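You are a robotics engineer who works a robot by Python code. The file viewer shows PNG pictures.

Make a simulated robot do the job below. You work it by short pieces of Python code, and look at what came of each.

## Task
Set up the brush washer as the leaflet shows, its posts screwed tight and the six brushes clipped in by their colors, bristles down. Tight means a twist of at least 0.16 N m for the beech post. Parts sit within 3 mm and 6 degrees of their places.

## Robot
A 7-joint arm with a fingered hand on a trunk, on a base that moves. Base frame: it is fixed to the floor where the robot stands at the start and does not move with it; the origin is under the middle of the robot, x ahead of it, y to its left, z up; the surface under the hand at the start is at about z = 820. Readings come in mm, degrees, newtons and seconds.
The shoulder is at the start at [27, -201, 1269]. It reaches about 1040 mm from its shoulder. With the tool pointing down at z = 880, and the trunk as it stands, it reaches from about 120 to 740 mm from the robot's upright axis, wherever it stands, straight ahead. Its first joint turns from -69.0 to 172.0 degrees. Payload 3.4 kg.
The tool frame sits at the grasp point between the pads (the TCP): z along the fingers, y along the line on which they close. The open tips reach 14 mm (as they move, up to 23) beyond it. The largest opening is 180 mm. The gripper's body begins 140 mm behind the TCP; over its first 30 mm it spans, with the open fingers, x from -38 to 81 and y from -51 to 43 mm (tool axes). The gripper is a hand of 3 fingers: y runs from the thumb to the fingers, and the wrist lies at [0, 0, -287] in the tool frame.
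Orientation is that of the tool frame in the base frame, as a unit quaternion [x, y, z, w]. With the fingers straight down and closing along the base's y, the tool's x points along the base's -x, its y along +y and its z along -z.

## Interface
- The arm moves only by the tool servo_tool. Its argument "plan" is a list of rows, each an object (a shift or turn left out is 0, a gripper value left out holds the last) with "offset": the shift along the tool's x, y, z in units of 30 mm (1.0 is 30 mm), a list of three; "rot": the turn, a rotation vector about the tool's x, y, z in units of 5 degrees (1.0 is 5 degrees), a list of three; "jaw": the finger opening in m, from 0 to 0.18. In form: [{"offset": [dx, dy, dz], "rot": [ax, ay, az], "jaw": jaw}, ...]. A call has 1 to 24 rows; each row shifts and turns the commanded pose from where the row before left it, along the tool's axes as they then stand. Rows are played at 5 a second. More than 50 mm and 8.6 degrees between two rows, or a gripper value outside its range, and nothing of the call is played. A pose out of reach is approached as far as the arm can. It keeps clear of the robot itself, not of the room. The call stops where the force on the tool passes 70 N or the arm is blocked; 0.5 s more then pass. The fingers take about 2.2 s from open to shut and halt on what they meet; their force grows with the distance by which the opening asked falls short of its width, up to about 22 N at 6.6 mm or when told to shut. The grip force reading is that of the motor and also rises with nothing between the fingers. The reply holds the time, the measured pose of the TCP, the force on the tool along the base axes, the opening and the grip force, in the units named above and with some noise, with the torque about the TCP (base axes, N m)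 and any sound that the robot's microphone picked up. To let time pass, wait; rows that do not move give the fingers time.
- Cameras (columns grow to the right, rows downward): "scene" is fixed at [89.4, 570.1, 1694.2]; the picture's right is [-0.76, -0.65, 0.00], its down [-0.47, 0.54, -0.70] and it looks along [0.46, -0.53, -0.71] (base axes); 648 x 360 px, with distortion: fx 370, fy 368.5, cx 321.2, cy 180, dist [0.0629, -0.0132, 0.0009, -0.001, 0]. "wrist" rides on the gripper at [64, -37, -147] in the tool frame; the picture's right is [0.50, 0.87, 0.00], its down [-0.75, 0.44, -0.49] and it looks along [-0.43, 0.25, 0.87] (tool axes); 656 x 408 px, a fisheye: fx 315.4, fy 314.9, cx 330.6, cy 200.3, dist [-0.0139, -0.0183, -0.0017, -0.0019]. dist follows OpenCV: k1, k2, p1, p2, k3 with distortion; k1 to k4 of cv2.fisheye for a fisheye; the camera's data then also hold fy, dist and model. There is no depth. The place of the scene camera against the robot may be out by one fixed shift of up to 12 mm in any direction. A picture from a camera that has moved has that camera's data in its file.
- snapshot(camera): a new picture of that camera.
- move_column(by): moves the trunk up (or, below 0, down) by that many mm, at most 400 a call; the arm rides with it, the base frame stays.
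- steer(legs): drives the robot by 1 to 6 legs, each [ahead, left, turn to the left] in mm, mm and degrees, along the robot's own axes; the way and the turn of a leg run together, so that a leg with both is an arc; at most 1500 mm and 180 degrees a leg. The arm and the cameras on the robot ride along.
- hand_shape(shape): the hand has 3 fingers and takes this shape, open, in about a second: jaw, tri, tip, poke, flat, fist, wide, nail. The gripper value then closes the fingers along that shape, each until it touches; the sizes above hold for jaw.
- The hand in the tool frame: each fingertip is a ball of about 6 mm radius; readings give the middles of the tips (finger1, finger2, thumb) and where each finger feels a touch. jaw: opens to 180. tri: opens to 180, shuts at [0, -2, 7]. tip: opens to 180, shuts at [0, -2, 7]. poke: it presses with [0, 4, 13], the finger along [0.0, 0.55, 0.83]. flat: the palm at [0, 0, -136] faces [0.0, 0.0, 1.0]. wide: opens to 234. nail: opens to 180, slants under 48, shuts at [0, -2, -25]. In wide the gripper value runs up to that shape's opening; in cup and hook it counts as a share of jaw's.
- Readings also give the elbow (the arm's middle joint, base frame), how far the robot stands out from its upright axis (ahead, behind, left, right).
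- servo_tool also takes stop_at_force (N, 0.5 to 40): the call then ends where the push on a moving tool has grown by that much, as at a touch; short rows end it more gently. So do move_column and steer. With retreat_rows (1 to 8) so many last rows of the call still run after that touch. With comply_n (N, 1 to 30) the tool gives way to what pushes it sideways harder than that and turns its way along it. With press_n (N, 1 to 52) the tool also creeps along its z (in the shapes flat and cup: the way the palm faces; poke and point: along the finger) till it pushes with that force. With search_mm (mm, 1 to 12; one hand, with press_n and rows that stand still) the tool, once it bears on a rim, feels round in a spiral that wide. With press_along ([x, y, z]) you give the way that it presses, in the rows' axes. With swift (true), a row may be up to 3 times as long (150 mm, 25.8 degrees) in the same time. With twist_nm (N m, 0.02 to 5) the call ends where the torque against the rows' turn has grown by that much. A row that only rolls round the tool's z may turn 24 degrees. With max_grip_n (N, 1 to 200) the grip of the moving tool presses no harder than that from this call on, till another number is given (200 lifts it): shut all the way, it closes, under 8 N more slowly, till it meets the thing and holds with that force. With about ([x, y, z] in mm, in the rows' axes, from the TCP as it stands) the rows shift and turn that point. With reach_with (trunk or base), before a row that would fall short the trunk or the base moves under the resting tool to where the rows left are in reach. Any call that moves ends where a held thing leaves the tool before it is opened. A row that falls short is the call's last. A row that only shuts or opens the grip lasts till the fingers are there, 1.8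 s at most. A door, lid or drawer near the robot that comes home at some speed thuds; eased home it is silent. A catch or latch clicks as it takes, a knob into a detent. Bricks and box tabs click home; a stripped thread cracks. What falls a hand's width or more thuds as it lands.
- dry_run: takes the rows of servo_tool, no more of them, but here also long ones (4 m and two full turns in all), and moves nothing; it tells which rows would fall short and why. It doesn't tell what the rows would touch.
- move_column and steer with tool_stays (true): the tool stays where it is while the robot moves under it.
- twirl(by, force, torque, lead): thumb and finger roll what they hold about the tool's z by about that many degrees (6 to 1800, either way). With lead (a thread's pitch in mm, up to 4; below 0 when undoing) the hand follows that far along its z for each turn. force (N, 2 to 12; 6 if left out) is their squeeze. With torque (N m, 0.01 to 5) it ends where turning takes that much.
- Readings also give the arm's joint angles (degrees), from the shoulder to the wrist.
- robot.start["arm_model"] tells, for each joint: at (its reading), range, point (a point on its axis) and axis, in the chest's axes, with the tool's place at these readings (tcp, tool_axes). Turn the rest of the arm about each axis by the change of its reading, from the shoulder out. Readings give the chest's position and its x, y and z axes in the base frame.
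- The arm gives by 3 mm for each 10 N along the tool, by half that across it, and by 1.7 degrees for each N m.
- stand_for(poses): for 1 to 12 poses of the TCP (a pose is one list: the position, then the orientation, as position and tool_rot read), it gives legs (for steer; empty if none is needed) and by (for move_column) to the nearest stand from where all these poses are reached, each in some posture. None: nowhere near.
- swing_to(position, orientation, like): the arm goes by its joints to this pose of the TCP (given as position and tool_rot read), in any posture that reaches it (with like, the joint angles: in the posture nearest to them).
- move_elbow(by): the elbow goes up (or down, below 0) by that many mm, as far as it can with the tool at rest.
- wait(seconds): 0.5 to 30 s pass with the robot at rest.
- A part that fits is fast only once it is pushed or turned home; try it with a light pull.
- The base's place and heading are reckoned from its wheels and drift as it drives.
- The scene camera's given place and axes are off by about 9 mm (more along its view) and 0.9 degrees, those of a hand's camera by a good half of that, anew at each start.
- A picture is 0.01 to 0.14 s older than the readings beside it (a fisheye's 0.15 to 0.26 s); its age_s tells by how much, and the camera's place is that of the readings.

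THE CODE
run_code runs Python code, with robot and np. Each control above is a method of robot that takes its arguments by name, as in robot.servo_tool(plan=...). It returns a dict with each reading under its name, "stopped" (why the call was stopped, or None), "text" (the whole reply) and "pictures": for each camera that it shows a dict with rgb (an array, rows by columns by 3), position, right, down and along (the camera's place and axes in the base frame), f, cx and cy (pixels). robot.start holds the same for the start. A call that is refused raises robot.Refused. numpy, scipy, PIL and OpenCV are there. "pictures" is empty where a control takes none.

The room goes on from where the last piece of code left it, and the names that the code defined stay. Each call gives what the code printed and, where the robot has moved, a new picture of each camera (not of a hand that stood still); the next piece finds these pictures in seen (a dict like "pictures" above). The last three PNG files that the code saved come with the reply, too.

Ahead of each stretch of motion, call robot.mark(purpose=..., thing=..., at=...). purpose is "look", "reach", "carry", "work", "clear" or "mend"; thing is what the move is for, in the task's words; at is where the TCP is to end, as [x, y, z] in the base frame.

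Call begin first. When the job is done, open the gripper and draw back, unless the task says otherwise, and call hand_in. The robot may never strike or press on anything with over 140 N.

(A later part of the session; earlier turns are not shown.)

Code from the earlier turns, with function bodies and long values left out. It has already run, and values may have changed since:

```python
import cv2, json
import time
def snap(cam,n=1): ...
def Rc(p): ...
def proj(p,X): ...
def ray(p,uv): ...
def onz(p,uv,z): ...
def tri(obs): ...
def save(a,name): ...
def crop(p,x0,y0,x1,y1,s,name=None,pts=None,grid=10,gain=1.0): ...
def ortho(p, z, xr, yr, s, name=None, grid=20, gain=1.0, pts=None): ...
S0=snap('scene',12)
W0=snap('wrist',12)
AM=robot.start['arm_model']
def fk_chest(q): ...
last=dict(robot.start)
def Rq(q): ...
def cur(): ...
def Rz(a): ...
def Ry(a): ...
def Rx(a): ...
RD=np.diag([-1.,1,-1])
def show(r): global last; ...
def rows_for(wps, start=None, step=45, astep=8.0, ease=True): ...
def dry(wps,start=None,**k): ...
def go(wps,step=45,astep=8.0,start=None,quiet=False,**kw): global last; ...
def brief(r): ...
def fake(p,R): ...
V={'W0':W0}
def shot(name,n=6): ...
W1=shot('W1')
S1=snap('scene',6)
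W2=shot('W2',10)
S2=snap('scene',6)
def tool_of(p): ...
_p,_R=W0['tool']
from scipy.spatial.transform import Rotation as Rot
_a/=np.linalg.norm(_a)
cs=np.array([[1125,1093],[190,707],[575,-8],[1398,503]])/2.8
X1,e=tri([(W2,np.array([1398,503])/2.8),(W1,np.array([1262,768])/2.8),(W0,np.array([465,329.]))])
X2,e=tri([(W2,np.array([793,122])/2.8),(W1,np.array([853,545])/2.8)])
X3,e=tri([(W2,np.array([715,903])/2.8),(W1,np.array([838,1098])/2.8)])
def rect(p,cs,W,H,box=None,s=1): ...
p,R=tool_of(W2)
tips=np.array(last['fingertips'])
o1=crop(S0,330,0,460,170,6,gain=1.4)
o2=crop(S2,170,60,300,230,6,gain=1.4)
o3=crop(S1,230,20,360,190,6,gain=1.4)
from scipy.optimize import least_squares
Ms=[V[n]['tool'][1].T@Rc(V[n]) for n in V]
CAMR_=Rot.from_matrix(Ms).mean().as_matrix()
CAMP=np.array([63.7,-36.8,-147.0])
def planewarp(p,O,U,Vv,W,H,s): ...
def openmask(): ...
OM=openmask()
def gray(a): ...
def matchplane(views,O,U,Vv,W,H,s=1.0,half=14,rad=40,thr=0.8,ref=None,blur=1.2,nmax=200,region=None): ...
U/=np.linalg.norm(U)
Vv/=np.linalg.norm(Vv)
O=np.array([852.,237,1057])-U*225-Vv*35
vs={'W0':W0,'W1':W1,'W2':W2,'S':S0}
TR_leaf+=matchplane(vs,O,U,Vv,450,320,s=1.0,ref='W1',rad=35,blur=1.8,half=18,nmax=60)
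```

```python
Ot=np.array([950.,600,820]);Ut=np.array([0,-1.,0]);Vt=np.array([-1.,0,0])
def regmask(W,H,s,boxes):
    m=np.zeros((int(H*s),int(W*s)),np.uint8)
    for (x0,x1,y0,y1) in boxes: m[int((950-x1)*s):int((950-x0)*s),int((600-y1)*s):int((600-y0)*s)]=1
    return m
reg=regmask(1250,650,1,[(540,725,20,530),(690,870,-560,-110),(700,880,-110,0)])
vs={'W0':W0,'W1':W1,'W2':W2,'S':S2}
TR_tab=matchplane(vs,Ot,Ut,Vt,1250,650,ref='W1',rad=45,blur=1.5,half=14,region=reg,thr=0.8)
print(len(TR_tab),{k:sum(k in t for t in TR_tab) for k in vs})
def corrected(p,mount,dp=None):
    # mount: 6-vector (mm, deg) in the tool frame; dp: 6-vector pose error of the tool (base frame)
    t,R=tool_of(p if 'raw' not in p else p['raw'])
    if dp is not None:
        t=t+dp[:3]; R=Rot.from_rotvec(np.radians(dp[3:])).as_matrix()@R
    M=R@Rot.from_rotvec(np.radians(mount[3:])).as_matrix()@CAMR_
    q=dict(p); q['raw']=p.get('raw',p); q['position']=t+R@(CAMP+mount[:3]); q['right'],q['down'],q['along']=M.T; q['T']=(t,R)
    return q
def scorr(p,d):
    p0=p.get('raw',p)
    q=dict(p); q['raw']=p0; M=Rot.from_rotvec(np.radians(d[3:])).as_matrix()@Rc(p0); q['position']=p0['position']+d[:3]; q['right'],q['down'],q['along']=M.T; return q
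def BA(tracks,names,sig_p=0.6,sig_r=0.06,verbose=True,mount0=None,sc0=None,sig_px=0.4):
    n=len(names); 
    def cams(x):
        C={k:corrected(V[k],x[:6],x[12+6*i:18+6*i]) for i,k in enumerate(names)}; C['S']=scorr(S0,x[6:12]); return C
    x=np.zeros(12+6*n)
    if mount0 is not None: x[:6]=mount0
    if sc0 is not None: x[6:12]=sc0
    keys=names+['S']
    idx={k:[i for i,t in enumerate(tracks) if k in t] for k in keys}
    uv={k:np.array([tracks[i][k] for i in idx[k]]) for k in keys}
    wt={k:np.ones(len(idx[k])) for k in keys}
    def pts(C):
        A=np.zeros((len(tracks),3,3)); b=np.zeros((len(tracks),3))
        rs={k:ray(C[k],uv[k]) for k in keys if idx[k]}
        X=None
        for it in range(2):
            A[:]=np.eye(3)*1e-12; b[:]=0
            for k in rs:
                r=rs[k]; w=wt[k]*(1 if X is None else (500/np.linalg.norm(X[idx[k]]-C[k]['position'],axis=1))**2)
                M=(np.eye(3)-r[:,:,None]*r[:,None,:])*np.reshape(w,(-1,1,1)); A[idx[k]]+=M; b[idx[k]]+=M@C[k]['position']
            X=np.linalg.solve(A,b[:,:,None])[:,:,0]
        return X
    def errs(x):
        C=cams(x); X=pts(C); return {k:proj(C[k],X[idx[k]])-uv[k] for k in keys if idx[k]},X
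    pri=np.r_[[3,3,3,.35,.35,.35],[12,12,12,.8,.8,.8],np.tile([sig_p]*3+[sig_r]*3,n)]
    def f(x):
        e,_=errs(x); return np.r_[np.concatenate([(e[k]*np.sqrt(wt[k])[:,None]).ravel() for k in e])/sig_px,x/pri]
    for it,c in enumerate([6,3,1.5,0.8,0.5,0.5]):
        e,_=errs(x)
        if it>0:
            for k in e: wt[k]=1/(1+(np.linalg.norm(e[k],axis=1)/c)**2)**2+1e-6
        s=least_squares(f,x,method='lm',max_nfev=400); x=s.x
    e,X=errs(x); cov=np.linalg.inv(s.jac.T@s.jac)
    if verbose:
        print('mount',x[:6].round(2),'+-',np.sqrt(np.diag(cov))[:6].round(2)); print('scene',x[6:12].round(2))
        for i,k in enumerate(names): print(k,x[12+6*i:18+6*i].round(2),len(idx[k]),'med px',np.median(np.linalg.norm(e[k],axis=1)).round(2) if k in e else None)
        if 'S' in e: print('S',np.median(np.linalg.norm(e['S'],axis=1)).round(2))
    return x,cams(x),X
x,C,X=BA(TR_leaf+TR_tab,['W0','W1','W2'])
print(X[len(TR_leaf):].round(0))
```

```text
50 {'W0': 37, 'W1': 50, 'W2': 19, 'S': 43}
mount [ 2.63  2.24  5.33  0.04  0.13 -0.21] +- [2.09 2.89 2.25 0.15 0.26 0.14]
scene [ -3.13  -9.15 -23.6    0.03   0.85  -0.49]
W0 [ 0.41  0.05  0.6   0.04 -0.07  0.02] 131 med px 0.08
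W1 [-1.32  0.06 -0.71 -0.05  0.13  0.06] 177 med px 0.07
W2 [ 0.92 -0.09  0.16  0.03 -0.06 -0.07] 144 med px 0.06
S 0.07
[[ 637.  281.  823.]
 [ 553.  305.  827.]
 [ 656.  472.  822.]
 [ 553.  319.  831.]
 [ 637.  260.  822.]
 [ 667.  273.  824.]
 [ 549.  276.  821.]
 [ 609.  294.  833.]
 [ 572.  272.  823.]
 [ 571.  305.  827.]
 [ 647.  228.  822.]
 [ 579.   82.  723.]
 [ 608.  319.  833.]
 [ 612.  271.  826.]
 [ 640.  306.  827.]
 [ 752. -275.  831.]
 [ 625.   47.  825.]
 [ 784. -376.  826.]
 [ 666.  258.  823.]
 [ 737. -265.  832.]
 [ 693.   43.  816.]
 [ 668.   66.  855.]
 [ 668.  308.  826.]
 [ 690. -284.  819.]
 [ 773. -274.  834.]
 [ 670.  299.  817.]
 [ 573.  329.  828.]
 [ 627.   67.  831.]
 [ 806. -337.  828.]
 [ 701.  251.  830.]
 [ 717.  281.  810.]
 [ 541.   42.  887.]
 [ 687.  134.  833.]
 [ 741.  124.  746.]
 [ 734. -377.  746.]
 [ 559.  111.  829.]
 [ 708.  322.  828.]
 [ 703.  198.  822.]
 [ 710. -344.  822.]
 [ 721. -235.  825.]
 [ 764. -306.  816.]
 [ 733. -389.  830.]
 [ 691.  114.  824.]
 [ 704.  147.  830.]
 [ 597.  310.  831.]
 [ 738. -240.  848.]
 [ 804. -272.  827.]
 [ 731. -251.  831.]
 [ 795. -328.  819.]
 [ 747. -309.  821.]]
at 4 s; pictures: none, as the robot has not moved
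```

```python
MOUNT=x[:6].copy(); SC=x[6:12].copy()
def cw(p): return corrected(p,MOUNT)
def csn(p): return scorr(p,SC)
CS=csn(S2)
def circ(c,r,n=72,a0=0,a1=360):
    a=np.radians(np.linspace(a0,a1,n,endpoint=(a1-a0)!=360)); return np.stack([c[0]+r*np.cos(a),c[1]+r*np.sin(a),np.full(n,c[2])],1)
def seg(a,b,n=20): return np.linspace(np.array(a,float),np.array(b,float),n)
def samp(img,uv):
    return cv2.remap(img,uv[...,0].astype(np.float32),uv[...,1].astype(np.float32),cv2.INTER_CUBIC)
def edgefit(model,x0,views,rads=(4,2.5,1.5,1.5),prior=None,mode='edge',verbose=True,minG=3):
    # model(x,view)-> list of (points Nx3[, mode]) polylines
    x=np.array(x0,float)
    for rad in rads:
        data=[]
        for vi,p in enumerate(views):
            img=np.asarray(p['rgb'],np.float32)
            for ci,cv in enumerate(model(x,p)):
                md=mode
                if isinstance(cv,tuple): cv,md=cv
                uv=proj(p,cv); t=np.gradient(uv,axis=0); t/=np.linalg.norm(t,axis=1)[:,None]+1e-9; nn=np.stack([-t[:,1],t[:,0]],1)
                s=np.arange(-rad,rad+0.01,0.1)
                P=uv[:,None,:]+s[None,:,None]*nn[:,None,:]
                def I(d): return (samp(img,P+d*nn[:,None,:])*2+samp(img,P+d*nn[:,None,:]+0.8*t[:,None,:])+samp(img,P+d*nn[:,None,:]-0.8*t[:,None,:]))/4
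                if md=='edge': g=np.linalg.norm(I(0.6)-I(-0.6),axis=2)
                elif md=='ridge': g=(I(0)-0.5*(I(1.5)+I(-1.5))).mean(2)
                elif md=='dark': g=-(I(0)-0.5*(I(1.5)+I(-1.5))).mean(2)
                elif md=='+': g=(I(0.6)-I(-0.6)).mean(2)
                elif md=='-': g=-(I(0.6)-I(-0.6)).mean(2)
                j=g.argmax(1); gm=g.max(1); ok=(j>0)&(j<len(s)-1)&(gm>minG)
                H,W=img.shape[:2]; ok&=(uv[:,0]>3)&(uv[:,0]<W-4)&(uv[:,1]>3)&(uv[:,1]<H-4)
                if 'mask' in p: ok&=samp(p['mask'],uv[None])[0]>0.9
                data.append((vi,ci,ok,uv+s[j][:,None]*nn,nn))
        def f(x):
            out=[]; cache={}
            for vi,ci,ok,q,nn in data:
                if vi not in cache: cache[vi]=model(x,views[vi])
                cv=cache[vi][ci]; cv=cv[0] if isinstance(cv,tuple) else cv
                out.append((((proj(views[vi],cv)-q)*nn).sum(1))[ok])
            if prior is not None: out.append(np.clip((x-x0)/np.array(prior),-1e3,1e3)*0.3)
            return np.concatenate(out)
        s=least_squares(f,x,loss='soft_l1',f_scale=0.3); x=s.x
    if verbose: print(x.round(1),'n',len(s.fun),'med',np.median(np.abs(s.fun)).round(2))
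    return x
def overlay(p,curves,s=6,pad=15,gain=1.3,box=None):
    P=np.vstack([c[0] if isinstance(c,tuple) else c for c in curves]); uv=proj(p,P)
    if box is None:
        x0,y0=np.floor(uv.min(0))-pad; x1,y1=np.ceil(uv.max(0))+pad
    else: x0,y0,x1,y1=box
    return crop(p,x0,y0,x1,y1,s,pts=uv,gain=gain,grid=20)
def tile(ims,name,W=1900):
    rows=[];curr=[];w=0
    for im in ims:
        im=im[:1300,:W]
        if w+im.shape[1]>W and curr: rows.append(curr);curr=[];w=0
        curr.append(im);w+=im.shape[1]
    rows.append(curr); out=[]
    Wm=max(sum(i.shape[1] for i in r) for r in rows)
    for r in rows:
        h=max(i.shape[0] for i in r); a=np.zeros((h,Wm,3),np.uint8);x=0
        for i in r: a[:i.shape[0],x:x+i.shape[1]]=i; x+=i.shape[1]
        out.append(a)
    o=np.vstack(out); k=min(1,1500/o.shape[0])
    if k<1: o=cv2.resize(o,None,fx=k,fy=k,interpolation=cv2.INTER_AREA)
    save(o,name)
w0,w1,w2=C['W0'],C['W1'],C['W2']
a=ortho(CS,825,(320,900),(-620,60),2.2,'a.png',grid=20,gain=1.3)
b=ortho(w0,825,(320,900),(-620,60),2.2,'b.png',grid=20,gain=1.1)
print(tri([(CS,[449,136.2]),(w0,[116,-12])]))
print('cupA rim',tri([(CS,[402.5,112]),(w0,[78.5,87])]))
print('knob B',tri([(CS,[421.7,158.5]),(w0,[201,7.5])]))
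print('screw',tri([(CS,[310.3,151]),(w0,[224.8,233.3]),(w1,[130.3,116.3])]))
print('screw',tri([(CS,[380.2,108.3]),(w0,[71,129.3])]))
print('corner',tri([(CS,[281,137.3]),(w0,[210.5,280]),(w2,[102,68])]))
```

```text
(array([ 401.15525597, -487.22267371,  850.57438925]), [array([-3.4,  0.4]), array([-0.8, -6. ])])
cupA rim (array([ 559.55699268, -450.72503951,  898.23983037]), [array([0.3, 0.2]), array([-0.3,  0.9])])
knob B (array([ 395.84521849, -305.29347423,  877.26475592]), [array([0.1, 0. ]), array([-0. ,  0.2])])
screw (array([ 726.21859507, -147.23034915,  822.13650248]), [array([-0.,  0.]), array([-0.,  0.]), array([-0. , -0.1])])
screw (array([ 688.80425666, -518.66546551,  819.03885932]), [array([0., 0.]), array([-0. ,  0.1])])
corner (array([ 858.24853276, -136.27572059,  819.27778288]), [array([-0.4, -0.3]), array([ 0.2, -0.3]), array([-0.1, -0.6])])
at 4 s; pictures: a.png, b.png
```

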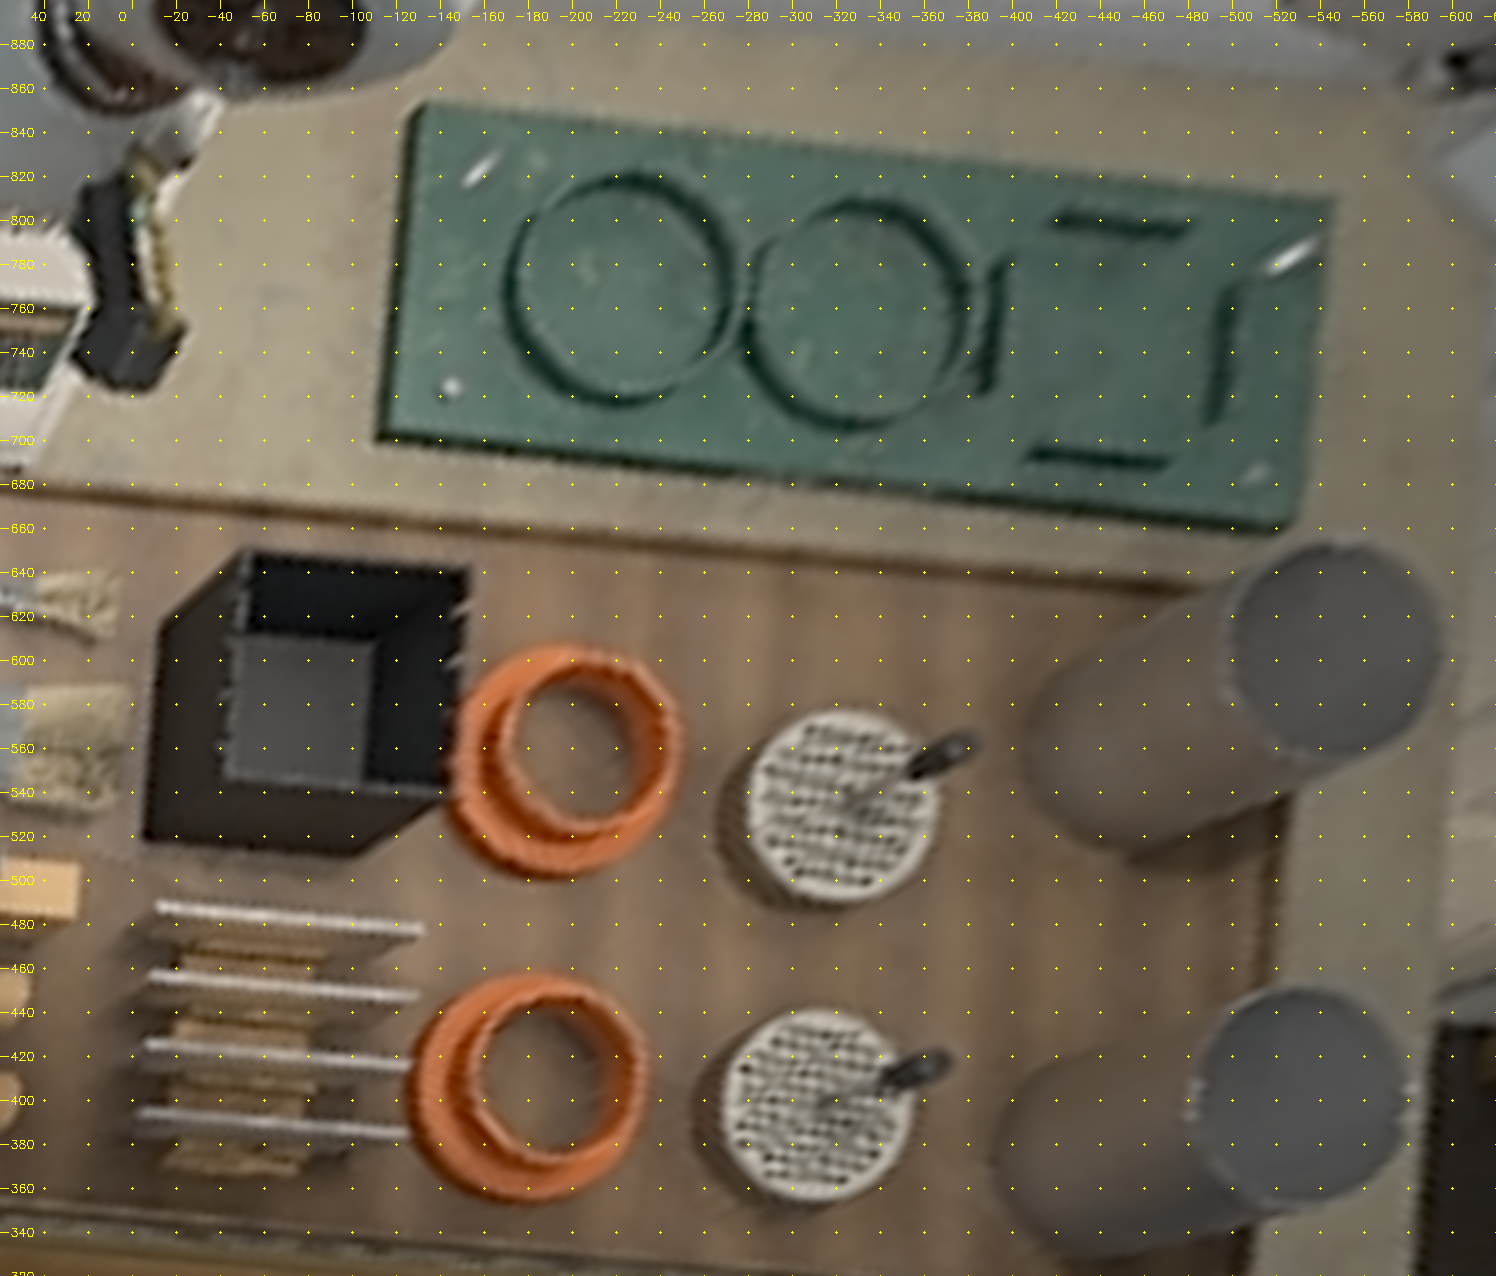

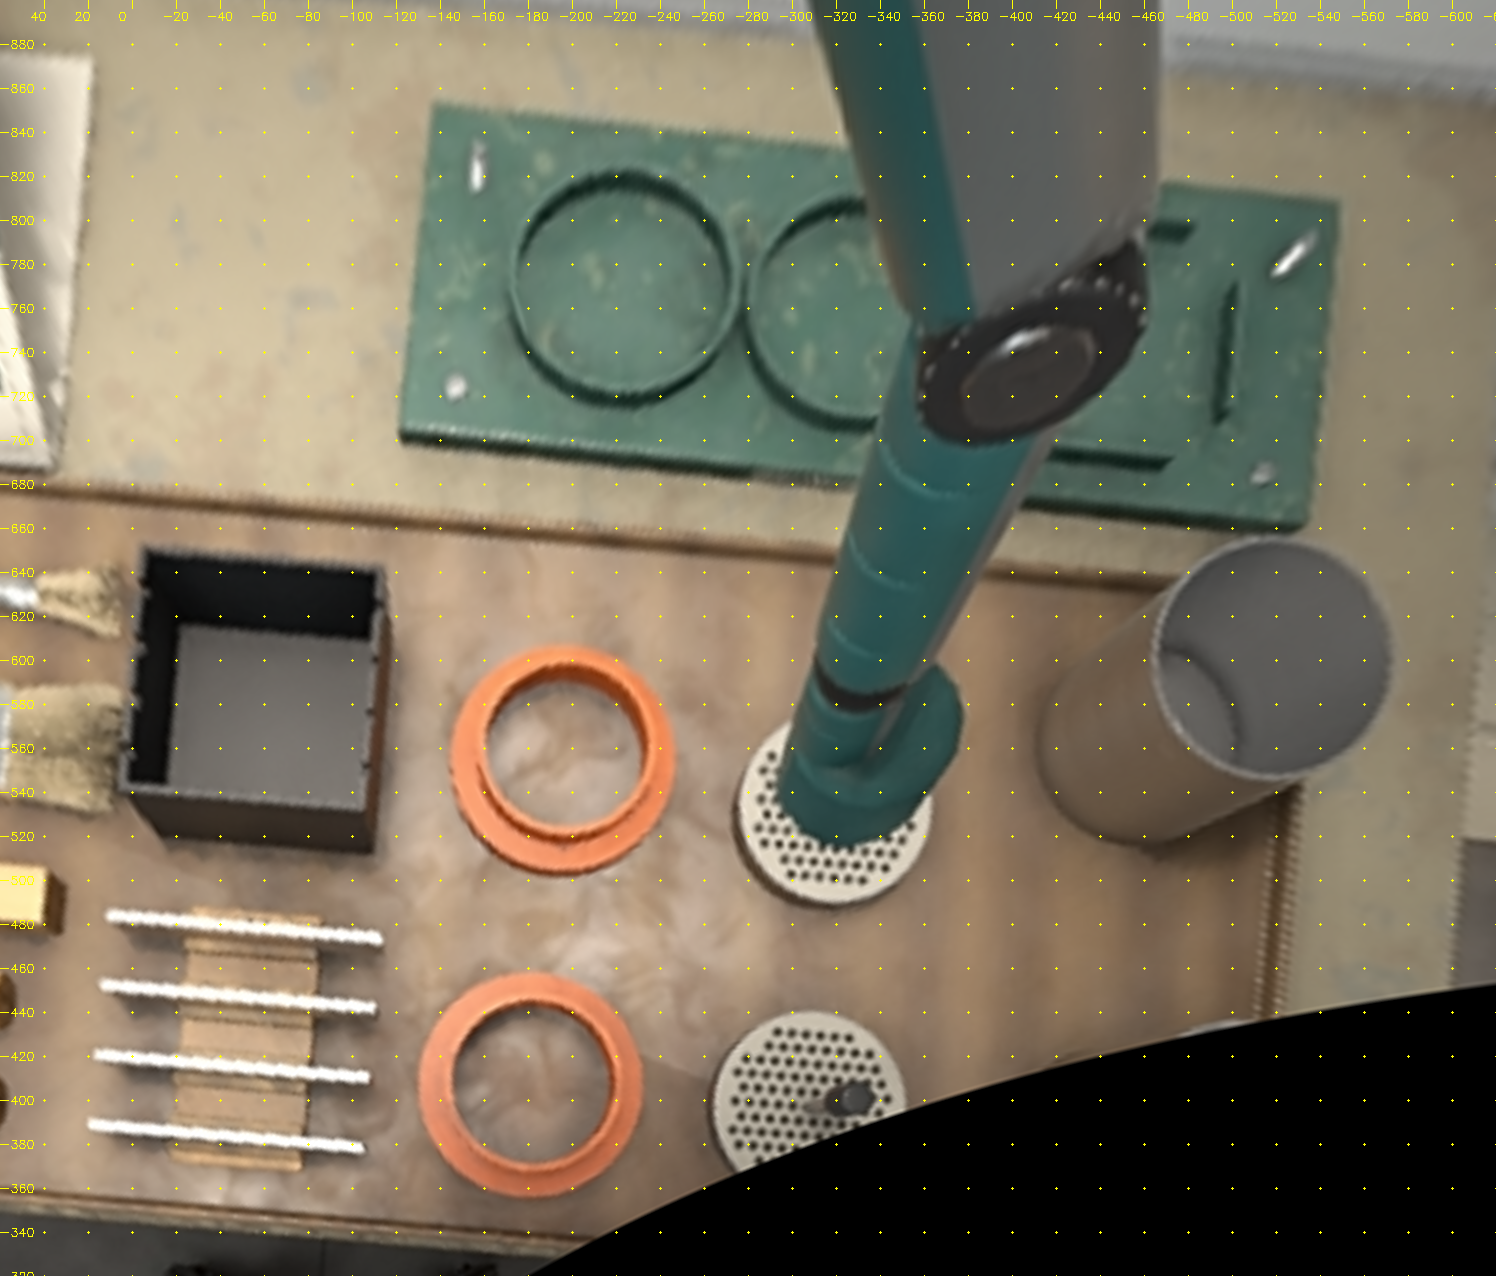

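```python
for z in (0,50,100,150):
    print(z,'frame',onz(CS,[[427,262],[418,272],[375,321],[340,358]],z)[:,:2].round(0).tolist(),' outrig',onz(CS,[[405.5,317.5],[391,346],[397,356]],z)[:,:2].round(0).tolist())
print('leg line',[onz(CS,[[442,225]],z)[0].round(0) for z in (300,350,400,450)])
print('corner',onz(CS,[[485.5,144]],815),onz(CS,[[361.5,81.5]],815),onz(w0,[[36,176]],815),onz(CS,[[52.5,252]],815))
print('outrig tri',tri([(CS,[405.5,317.5]),(w0,[357,14])]))
print('w0 outrig',[onz(w0,[[424,64],[431,57],[406,45]],z)[:,:2].round(0).tolist() for z in (0,50,100)])
a=ortho(CS,0,(-100,600),(-700,400),1.2,None,grid=50,gain=1.8)
b=ortho(w0,50,(-100,400),(-300,400),1.2,None,grid=50,gain=1.8)
tile([a,b],'a.png')
rng=np.array(AM['range'])
def ik(P,R,q0,Cp,Cr,n=200,qpref=None):
    Pc=Cr.T@(np.array(P)-Cp); Rc_=Cr.T@R
    q=np.array(q0,float)
    for i in range(n):
        p,Rt,pts,axs=fk_chest(q)
        e=np.r_[(Pc-p)/300,Rot.from_matrix(Rc_@Rt.T).as_rotvec()]
        if np.linalg.norm(e)<1e-3: break
        J=np.vstack([np.cross(axs,p-pts).T/300,axs.T])
        free=np.ones(7)
        for _ in range(3):
            Jf=J*free; dq=Jf.T@np.linalg.solve(Jf@Jf.T+0.002*np.eye(6),e); dq=np.degrees(dq); dq*=min(1,15/np.abs(dq).max())
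            hit=((q+dq<rng[:,0])|(q+dq>rng[:,1]))&(free>0)
            if not hit.any(): break
            free[hit]=0
        q=np.clip(q+dq,rng[:,0],rng[:,1])
    return q,np.linalg.norm(e),Cp+Cr@pts[3]
def chest(x,y,h,dz=0):
    return np.array([x,y,1268+dz])+Rz(h)@np.array([9,0,0]),Rz(h)@np.array(robot.start['chest axes']).T
TA=-4.8
def down(yaw): return Rz(yaw)@RD
RH=Rz(TA)@Ry(-90)@down(180)
keys={'cupB':((378,-435,885),down(180)),'cupA':((560,-451,885),down(180)),'ring1':((769,-222,980),down(180)),'collarB':((407,-181,830),down(180)),'slat':((380,-47,845),down(265)),'slatP':((780,-445,890),down(265)),
'post':((392,190,835),down(265)),'postH1':((817,-157,1020),RH),'postH2':((778,-520,1020),RH),'tw1':((817,-157,1150),down(180)),'tw2':((778,-520,1150),down(180)),'rail':((505,230,835),down(265))}
for stand in [(65,-100,-5,0),(15,-150,25,0),(10,-170,35,0),(10,-170,35,100),(25,-190,55,100)]:
    Cp,Cr=chest(*stand); print(stand,'shoulder',(Cp+Cr@np.array(AM['point'][1])).round(0))
    for k,(P,R) in keys.items():
        best=None
        for q0 in ([100,35,-70,80,-90,100,0],[110,70,-90,80,-90,90,0],[60,50,-30,80,-30,60,0]):
            q,e,el=ik(P,R,q0,Cp,Cr); m=np.min(np.minimum(q-rng[:,0],rng[:,1]-q))
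            if best is None or (e<2e-3,m)>(best[1]<2e-3,best[3]): best=(q,e,el,m)
        print('  ',k,best[0].round(0),round(best[1],3),best[2].round(0))
```

```text
0 frame [[322.0, -584.0], [327.0, -503.0], [349.0, -154.0], [372.0, 74.0]]  outrig [[253.0, -259.0], [235.0, -109.0], [194.0, -92.0]]
50 frame [[314.0, -550.0], [320.0, -471.0], [341.0, -133.0], [364.0, 88.0]]  outrig [[248.0, -235.0], [231.0, -89.0], [191.0, -72.0]]
100 frame [[307.0, -515.0], [313.0, -439.0], [333.0, -111.0], [355.0, 103.0]]  outrig [[243.0, -210.0], [226.0, -69.0], [187.0, -53.0]]
150 frame [[300.0, -481.0], [306.0, -407.0], [325.0, -90.0], [347.0, 117.0]]  outrig [[238.0, -186.0], [222.0, -49.0], [184.0, -33.0]]
leg line [array([ 324., -597.,  300.]), array([ 315., -555.,  350.]), array([ 306., -513.,  400.]), array([ 298., -470.,  450.])]
corner [[ 289.77049957 -586.15241369  815.        ]] [[ 863.81355249 -634.67744969  815.        ]] [[ 865.12587719 -641.88988618  815.        ]] [[971.84822369 586.82812898 815.        ]]
outrig tri (array([ 238.71533248, -120.1962084 ,  271.14761732]), [array([-3.7, -1. ]), array([ 0.7, -4.3])])
w0 outrig [[[246.0, 224.0], [205.0, 232.0], [223.0, 120.0]], [[251.0, 209.0], [211.0, 217.0], [229.0, 109.0]], [[256.0, 194.0], [217.0, 202.0], [234.0, 99.0]]]
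(65, -100, -5, 0) shoulder [  73. -298. 1268.]
   cupB [  90.   81. -105.  124.  -99.   77.  -51.] 0.0 [ 132. -679. 1258.]
   cupA [  89.   60. -101.   91.  -91.   77.  -64.] 0.0 [ 264. -633. 1253.]
   ring1 [ 93.  12. -96.  39. -84.  88. -69.] 0.0 [ 450. -381. 1278.]
   collarB [  84.   35. -106.  117. -105.   75.  -10.] 0.0 [ 383. -522. 1219.]
   slat [  86.   13. -106.  111. -101.   76.  -80.] 0.0 [ 446. -385. 1224.]
   slatP [  88.   31. -101.   41.  -85.   77. -165.] 0.118 [ 399. -499. 1221.]
   post [  66.  -20.  -88.   73. -115.   92.  -89.] 0.0 [ 405. -167. 1121.]
   postH1 [ 111.   -6. -135.   90. -150.   80.   43.] 0.241 [ 444. -270. 1372.]
   postH2 [  11.   38.   -1.   97. -161.   16.  -70.] 0.0 [ 137. -541.  975.]
   tw1 [ 109.   -6. -139.   13.  -37.   94.  -80.] 0.085 [ 447. -268. 1361.]
   tw2 [ 100.   20.  -25.   12. -157.  107. -110.] 0.038 [ 420. -446. 1350.]
   rail [  66.  -15.  -78.   59. -121.   89. -101.] 0.292 [ 429. -195. 1160.]
(15, -150, 25, 0) shoulder [ 121. -317. 1268.]
   cupB [ 23. 117. -59. 132. -93.  47. -40.] 0.0 [ 236. -656. 1414.]
   cupA [ 36.  95. -53. 101. -90.  71. -57.] 0.0 [ 295. -662. 1285.]
   ring1 [ 95.  48. -97.  56. -86.  87. -58.] 0.0 [ 487. -440. 1280.]
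   collarB [  85.   60. -108.  124. -106.   72.    1.] 0.0 [ 450. -516. 1234.]
   slat [  86.   37. -105.  115. -102.   75.  -70.] 0.0 [ 502. -368. 1230.]
   slatP [  75.   63.  -77.   48.  -94.   84. -166.] 0.0 [ 437. -534. 1218.]
   post [  76.    4.  -91.   74. -104.   84.  -80.] 0.0 [ 458. -158. 1168.]
   postH1 [ 108.   26. -133.   95. -150.   90.   35.] 0.307 [ 497. -305. 1352.]
   postH2 [ 157.  141. -140.  106. -161.   18.  -63.] 0.067 [ 144. -592.  998.]
   tw1 [ 110.   24. -121.   18.  -63.   99.  -74.] 0.0 [ 493. -290. 1367.]
   tw2 [113.  62. -95.  34. -96. 106. -94.] 0.0 [ 434. -530. 1342.]
   rail [  78.   -2.  -88.   45. -101.   82. -102.] 0.0 [ 438. -116. 1178.]
(10, -170, 35, 0) shoulder [ 143. -316. 1268.]
   cupB [ 26. 125. -73. 135. -94.  38. -37.] 0.001 [ 273. -630. 1452.]
   cupA [ 68. 106. -88. 105. -89.  69. -56.] 0.0 [ 305. -666. 1299.]
   ring1 [ 96.  61. -98.  62. -86.  88. -54.] 0.0 [ 502. -458. 1280.]
   collarB [  85.   69. -109.  127. -108.   72.    6.] 0.0 [ 476. -510. 1239.]
   slat [  86.   45. -106.  118. -103.   75.  -66.] 0.0 [ 525. -357. 1233.]
   slatP [  70.   77.  -77.   55.  -89.   81. -162.] 0.0 [ 445. -555. 1233.]
   post [  85.   12. -103.   76.  -93.   75.  -75.] 0.0 [ 484. -142. 1217.]
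   postH1 [ 109.   36. -134.   98. -150.   95.   36.] 0.323 [ 521. -303. 1344.]
   postH2 [ 144.  144. -127.  109. -163.   19.  -56.] 0.098 [ 151. -613. 1021.]
   tw1 [108.  42. -95.  32. -89. 104. -65.] 0.0 [ 519. -335. 1353.]
   tw2 [ 118.   77.  -92.   44. -103.  110.  -90.] 0.0 [ 443. -554. 1320.]
   rail [  77.    8.  -87.   50. -101.   82.  -97.] 0.0 [ 463. -120. 1177.]
(10, -170, 35, 100) shoulder [ 143. -316. 1368.]
   cupB [  56.  110. -102.  128. -112.   47.  -30.] 0.0 [ 284. -671. 1423.]
   cupA [ 59.  99. -94.  99. -91.  54. -55.] 0.0 [ 345. -645. 1380.]
   ring1 [  87.   60. -100.   60.  -85.   77.  -55.] 0.0 [ 505. -449. 1346.]
   collarB [  76.   63. -114.  118. -117.   61.    8.] 0.0 [ 488. -476. 1302.]
   slat [  78.   42. -111.  110. -111.   66.  -66.] 0.0 [ 520. -337. 1287.]
   slatP [  61.   72.  -80.   48.  -84.   70. -166.] 0.0 [ 455. -532. 1297.]
   post [  69.   11.  -93.   68. -108.   76.  -80.] 0.0 [ 457. -147. 1220.]
   postH1 [  96.   28. -135.   85. -150.   94.   42.] 0.368 [ 523. -249. 1374.]
   postH2 [ 146.  143. -136.   93. -160.    2.  -60.] 0.175 [ 161. -608. 1116.]
   tw1 [ 107.   45. -116.   41.  -72.   89.  -62.] 0.0 [ 521. -358. 1433.]
   tw2 [106.  82. -95.  50. -94.  98. -87.] 0.0 [ 429. -575. 1387.]
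   rail [  70.    4.  -89.   39. -104.   74. -103.] 0.001 [ 434. -103. 1229.]
(25, -190, 55, 100) shoulder [ 200. -282. 1368.]
   cupB [  59.  130. -123.  133. -121.   35.  -22.] 0.001 [ 342. -626. 1473.]
   cupA [ 26. 117. -98. 107. -65.  20. -65.] 0.0 [ 453. -541. 1501.]
   ring1 [  91.   90. -105.   76.  -86.   75.  -49.] 0.0 [ 535. -475. 1359.]
   collarB [  76.   81. -122.  127. -124.   56.   23.] 0.0 [ 555. -429. 1328.]
   slat [  77.   59. -113.  119. -116.   64.  -52.] 0.001 [ 580. -290. 1302.]
   slatP [ 124.  109. -137.   63.  -92.   71. -162.] 0.0 [ 461. -556. 1292.]
   post [  67.   32.  -90.   81. -109.   75.  -68.] 0.0 [ 523. -125. 1226.]
   postH1 [ -3.  -3.  37. 114. 128.  30. -42.] 0.0 [ 198. -284.  982.]
   postH2 [-52.  18.  52. 115. 128.  27.  11.] 0.0 [ 156. -589. 1138.]
   tw1 [106.  78. -98.  62. -90.  97. -51.] 0.0 [ 565. -406. 1392.]
   tw2 [ 50. 118. -72.  65. -65.  81. -87.] 0.0 [ 427. -575. 1477.]
   rail [  76.   29. -103.   59.  -91.   66.  -88.] 0.0 [ 523.  -95. 1270.]
at 4 s; pictures: a.png
```

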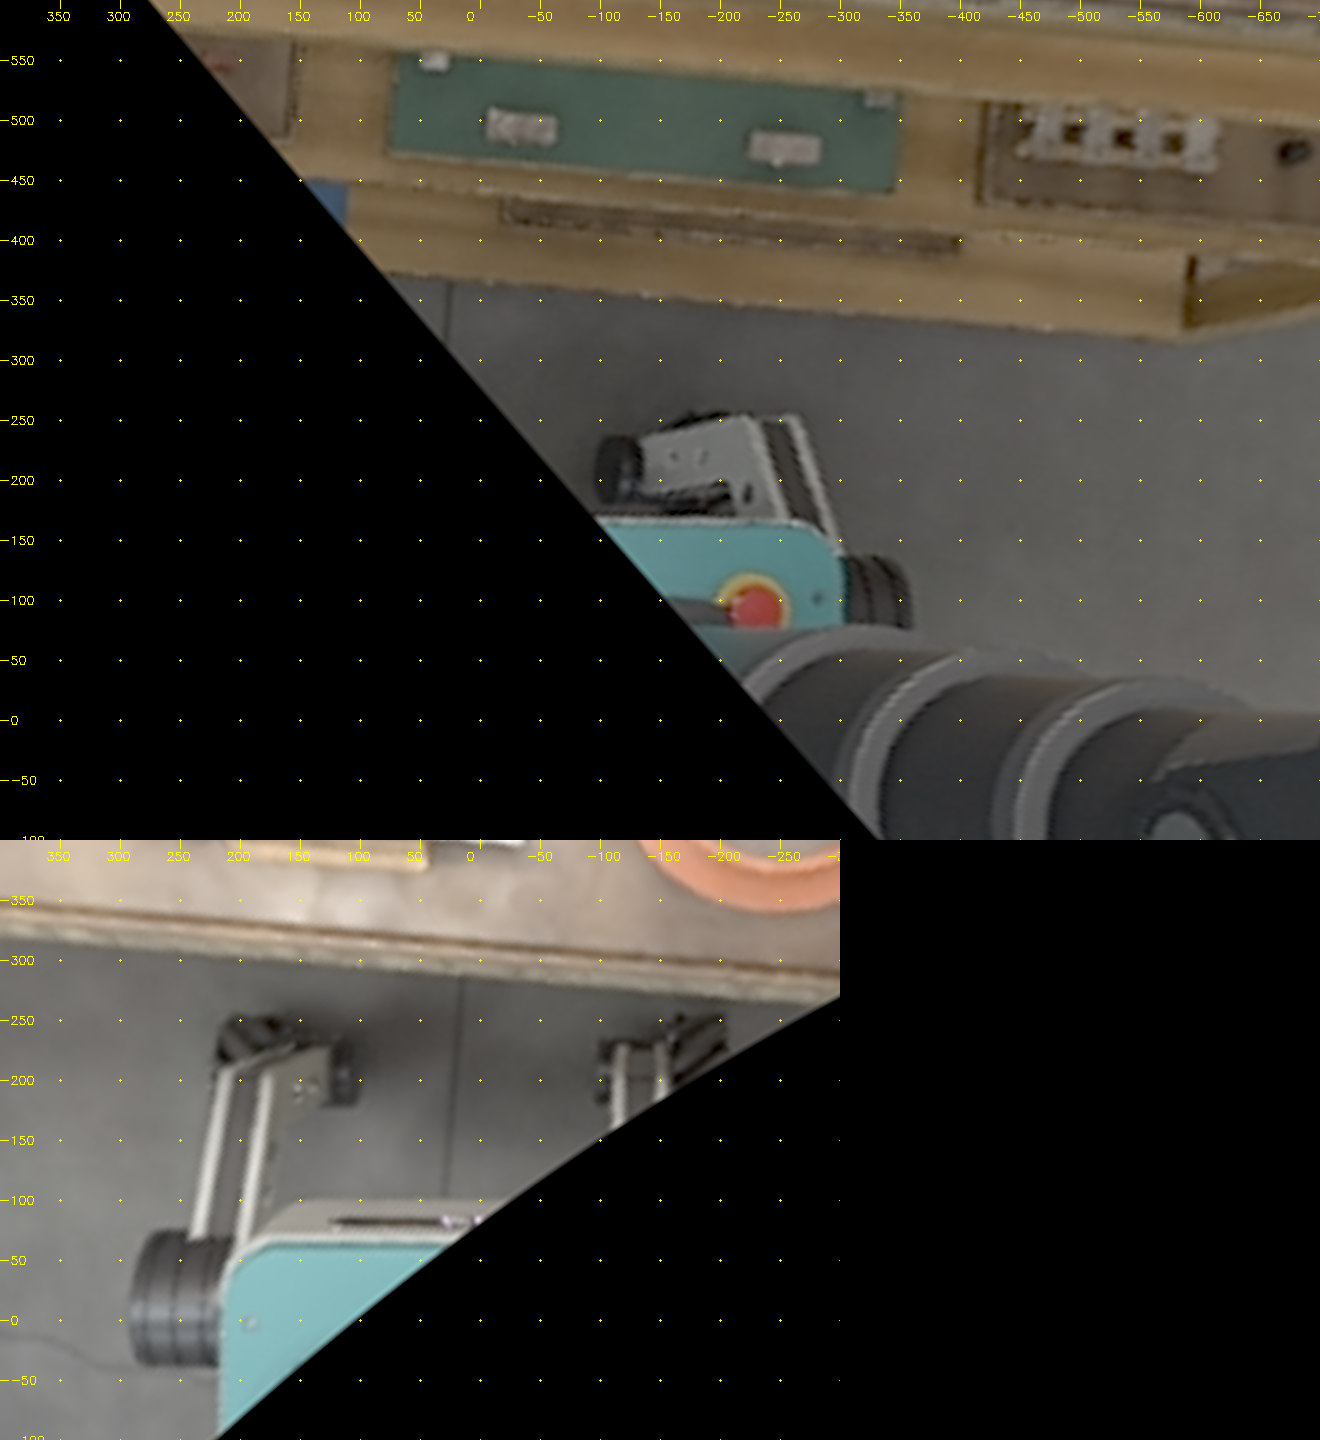

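```python
from scipy.spatial.transform import Slerp
def path(wps,start=None,vmax=44,wmax=8.0,acc=22,blend=35,jaw0=None):
    # wps: list of (pos,R or None,jaw or None); rounded corners, eased ends -> rows
    p0,R0=start if start is not None else cur()
    P=[p0];Rs=[R0];J=[None]
    for w in wps:
        P.append(np.array(w[0],float)); Rs.append(w[1] if len(w)>1 and w[1] is not None else Rs[-1]); J.append(w[2] if len(w)>2 else None)
    P=np.array(P); n=len(P)
    ang=[np.degrees(Rot.from_matrix(Rs[i].T@Rs[i+1]).magnitude()) for i in range(n-1)]
    L=[max(np.linalg.norm(P[i+1]-P[i]),ang[i]*vmax/wmax,1e-3) for i in range(n-1)]
    S=np.r_[0,np.cumsum(L)]; sl=Slerp(S,Rot.from_matrix(Rs))
    def pos(s):
        lin=lambda s:np.array([np.interp(s,S,P[:,k]) for k in range(3)])
        for i in range(1,n-1):
            b=min(blend,L[i-1]*0.45,L[i]*0.45)
            if abs(s-S[i])<b:
                t=(s-S[i]+b)/(2*b); return (1-t)**2*lin(S[i]-b)+2*t*(1-t)*P[i]+t*t*lin(S[i]+b)
        return lin(s)
    N=1
    while True:
        v=np.array([min(vmax,acc*(min(i,N-1-i)+1)) for i in range(N)],float)
        if v.sum()>=S[-1]-1e-6: break
        N+=1
    ss=np.cumsum(v)*S[-1]/v.sum(); ss[-1]=S[-1]
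    rows=[];p=p0;R=R0;poses=[]
    for s in ss:
        p1=pos(s);R1=sl(min(s,S[-1])).as_matrix()
        row={'offset':(R.T@(p1-p)/30).tolist(),'rot':(np.degrees(Rot.from_matrix(R.T@R1).as_rotvec())/5).tolist()}
        k=min(n-1,int(np.searchsorted(S,s-1e-6)))
        js=[j for j in J[:k+1] if j is not None]
        if js: row['jaw']=js[-1]/1000
        rows.append(row);p=p1;R=R1;poses.append((p1,R1))
    return rows
def flow(wps,start=None,vmax=44,wmax=8.0,acc=22,blend=35,quiet=False,tail=0,**kw):
    global last
    rows=path(wps,start,vmax,wmax,acc,blend)+[{}]*tail
    for i in range(0,len(rows),24):
        r=robot.servo_tool(plan=rows[i:i+24],**kw); last=r
        if r['stopped']: break
    if not quiet: brief(r)
    return r
def dryf(wps,start=None,**k):
    rows=path(wps,start,**k)
    if len(rows)>24: rows=path(wps,start,vmax=110,wmax=20,acc=110)
    r=robot.dry_run(plan=rows); print(len(rows),'rows;',r['text'].split('\nfingertips')[0]); return r
def do(name,**kw):
    global last
    r=getattr(robot,name)(**kw); last=r; brief(r); return r
wp=[((560,60,1040),down(35),None),((500,-270,1030),down(115),130)]
dryf(wp)
robot.mark(purpose='reach',thing='cup',at=[500,-270,1030])
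flow(wp)
time.sleep(0.4)
W3=shot('W3',8); S3=snap('scene',8)
crop(W3,0,0,656,408,2.8,'a.png',grid=20)
```

```text
17 rows; every row is in reach
t 7.9 stopped: None | pos [496.7, -267.9, 1028.9] z [-0.005  0.003 -1.   ] y [-0.906 -0.423  0.003] F [0.1, -0.2, 0.4] T [0.0, 0.01, -0.02] open 128.6 gf 0.0
   q [96.1, 59.8, -87.2, 100.2, -86.7, 96.4, 15.7] tips [[62.0, 34.7, 6.1], [-61.8, 34.6, 7.1], [0.2, -71.0, 7.4]]
    {"joints allow a turn about the tool's z of": [150.0, -180.0]}
at 8 s; pictures: scene, wrist, a.png
```

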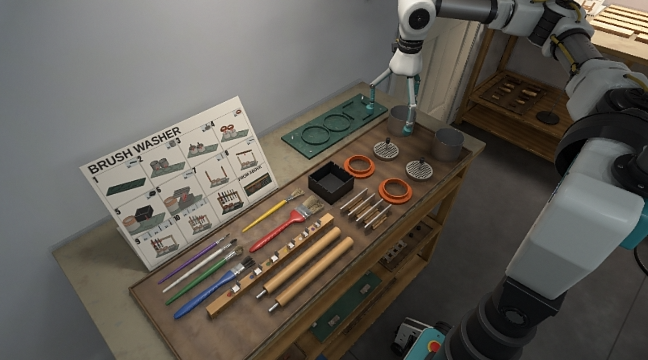

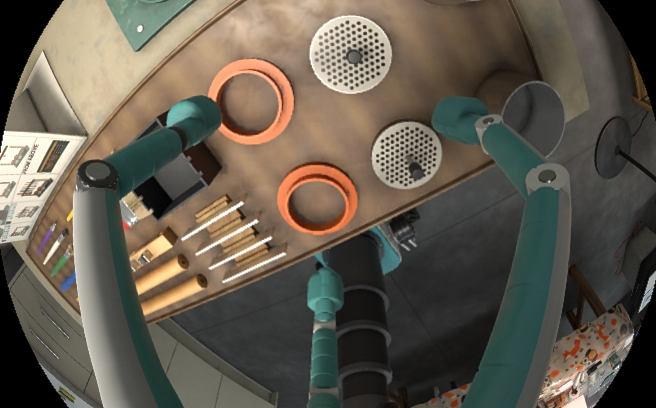

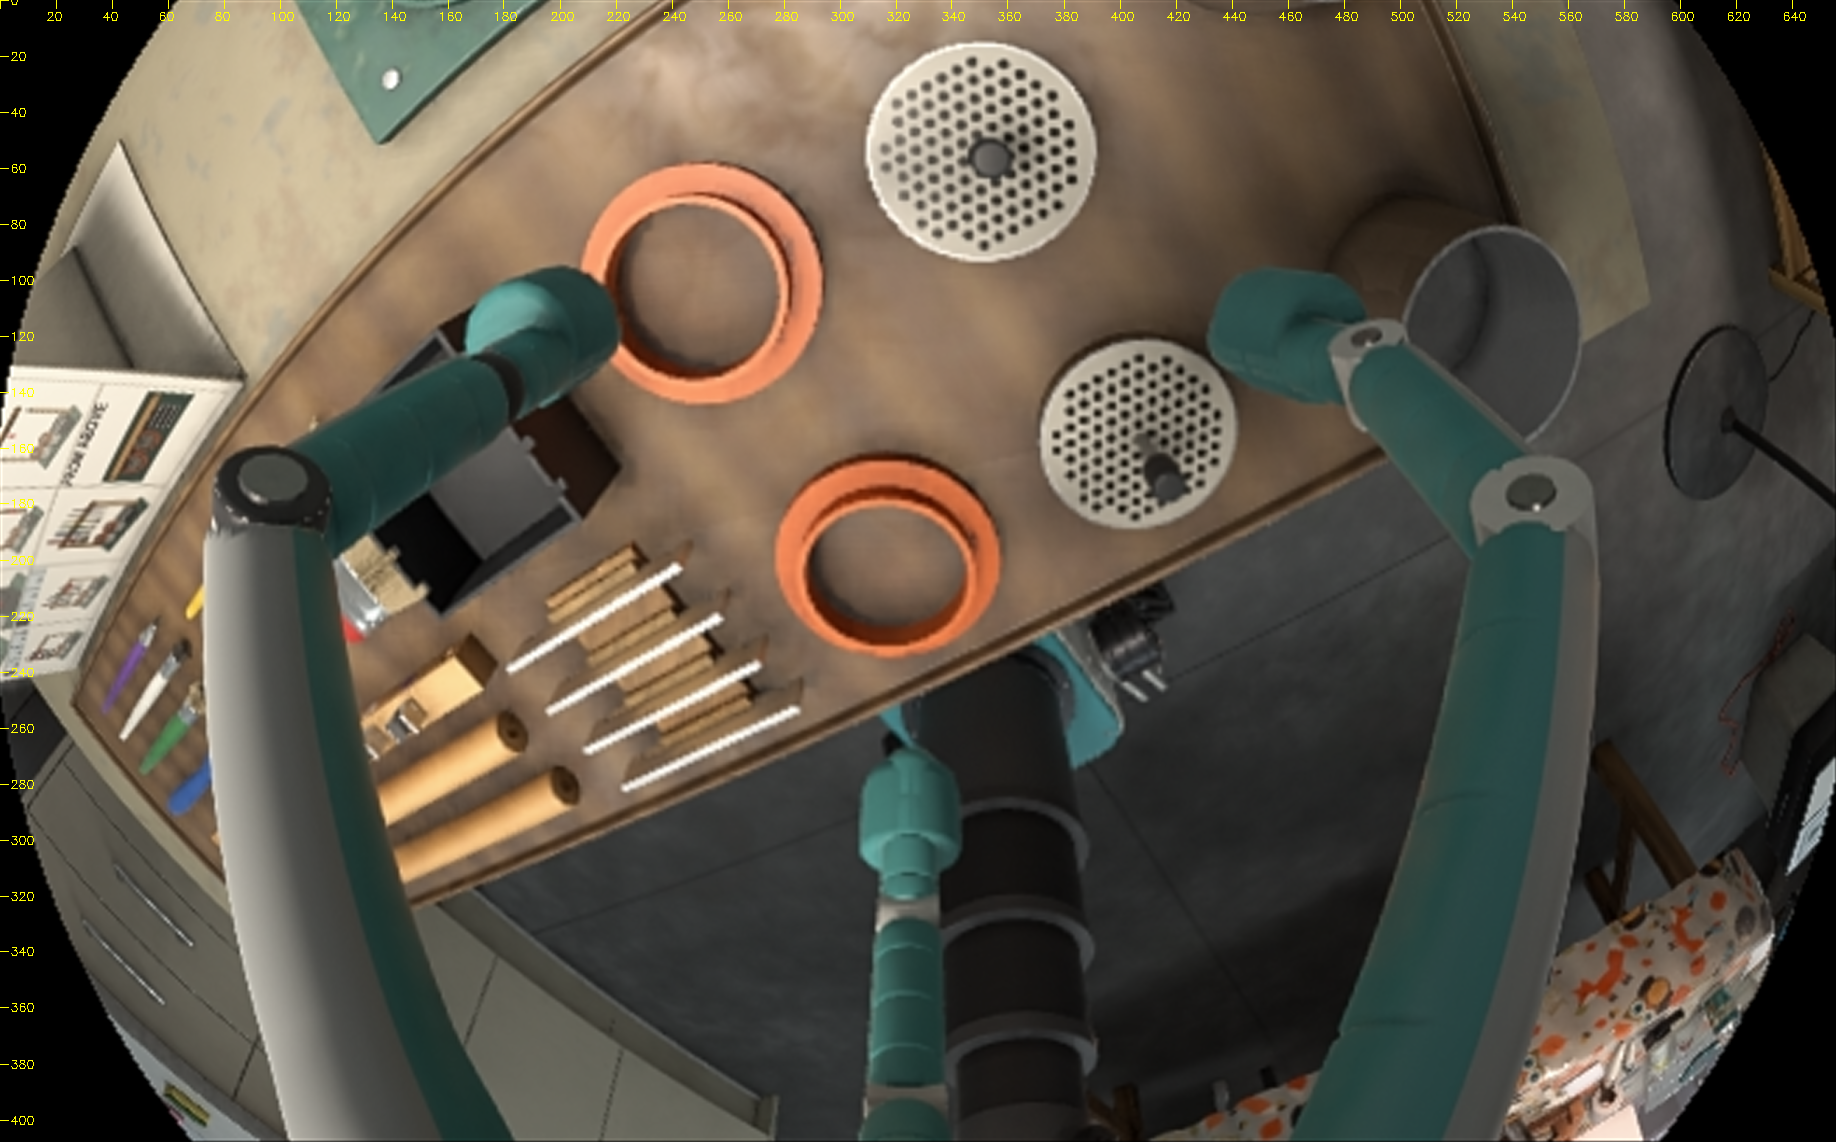

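```python
def fmask(p,extra=None):
    # mask of the fingers from their tips' readings (generous capsules)
    m=np.ones((408,656),np.uint8)
    tips=np.array(p['rd']['fingertips']); f=dict(p); f['position']=CAMP+MOUNT[:3]; f['right'],f['down'],f['along']=CAMR_.T
    uv=proj(f,tips).astype(int)
    for t,k,w in zip(uv,[(542,176),(324,395),(100,173)],[34,26,34]):
        cv2.circle(m,tuple(t),w+6,0,-1); cv2.line(m,tuple(t),k,0,int(2*w))
    for poly in [[(135,160),(135,260),(195,408),(70,408),(66,160)],[(575,160),(575,300),(540,408),(452,408),(505,230),(512,160)],[(303,330),(346,330),(346,408),(303,408)]]:
        cv2.fillPoly(m,[np.array(poly,np.int32)],0)
    u,v=np.meshgrid(np.arange(656),np.arange(408)); m[np.hypot(u-330.6,v-200.3)>322]=0
    m[:2]=0;m[-2:]=0
    return m.astype(np.float32)
W3['mask']=fmask(W3); w3=cw(W3)
vs={'W0':w0,'W3':w3,'S':CS,'W1':w1}
reg=regmask(1250,650,1,[(495,570,-355,-275),(355,435,-345,-265),(695,740,-175,-125)])
TR3=matchplane(vs,np.array([950.,600,824]),Ut,Vt,1250,650,ref='W3',rad=4,blur=1.0,half=11,region=reg,thr=0.75)
print(len(TR3),{k:sum(k in t for t in TR3) for k in vs})
TR3l=matchplane({'W3':w3,'W2':w2,'W1':w1},O+np.array([3,0,-2]),U,Vv,450,320,s=1.0,ref='W3',rad=20,blur=2.5,half=20,nmax=40)
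print(len(TR3l))
a=ortho(w3,824,(320,760),(-620,60),2.2,None,grid=20,gain=1.1)
save(a,'a.png')
TRK=TR_leaf+TR_tab+TR3+TR3l
x,C,X=BA(TRK,['W0','W1','W2','W3'])
print(X[len(TR_leaf)+len(TR_tab):].round(0).tolist())
```

```text
3 {'W0': 3, 'W3': 3, 'S': 1, 'W1': 0}
17
mount [ 7.02  5.02  4.38  0.36  0.08 -0.24] +- [1.03 0.98 2.14 0.1  0.13 0.13]
scene [ -8.11  -2.28 -25.22  -0.28   0.84  -0.51]
W0 [ 0.49  0.1   0.3   0.06 -0.06 -0.01] 134 med px 0.09
W1 [-1.35  0.16 -1.19 -0.05  0.15  0.04] 194 med px 0.07
W2 [ 0.82 -0.12  0.32  0.   -0.06 -0.01] 155 med px 0.06
W3 [ 0.07 -0.14  0.64  0.04 -0.02 -0.03] 20 med px 0.16
S 0.07
[[407.0, -296.0, 813.0], [401.0, -286.0, 813.0], [729.0, -147.0, 815.0], [708.0, 54.0, 841.0], [722.0, 53.0, 865.0], [716.0, 140.0, 843.0], [728.0, 140.0, 864.0], [726.0, 221.0, 852.0], [740.0, 220.0, 877.0], [731.0, 166.0, 867.0], [742.0, 110.0, 893.0], [720.0, 175.0, 846.0], [739.0, 66.0, 893.0], [720.0, 196.0, 845.0], [740.0, 91.0, 893.0], [734.0, 192.0, 868.0], [742.0, 144.0, 890.0], [743.0, 202.0, 886.0], [720.0, 109.0, 854.0], [714.0, 88.0, 847.0]]
at 8 s; pictures: a.png
```

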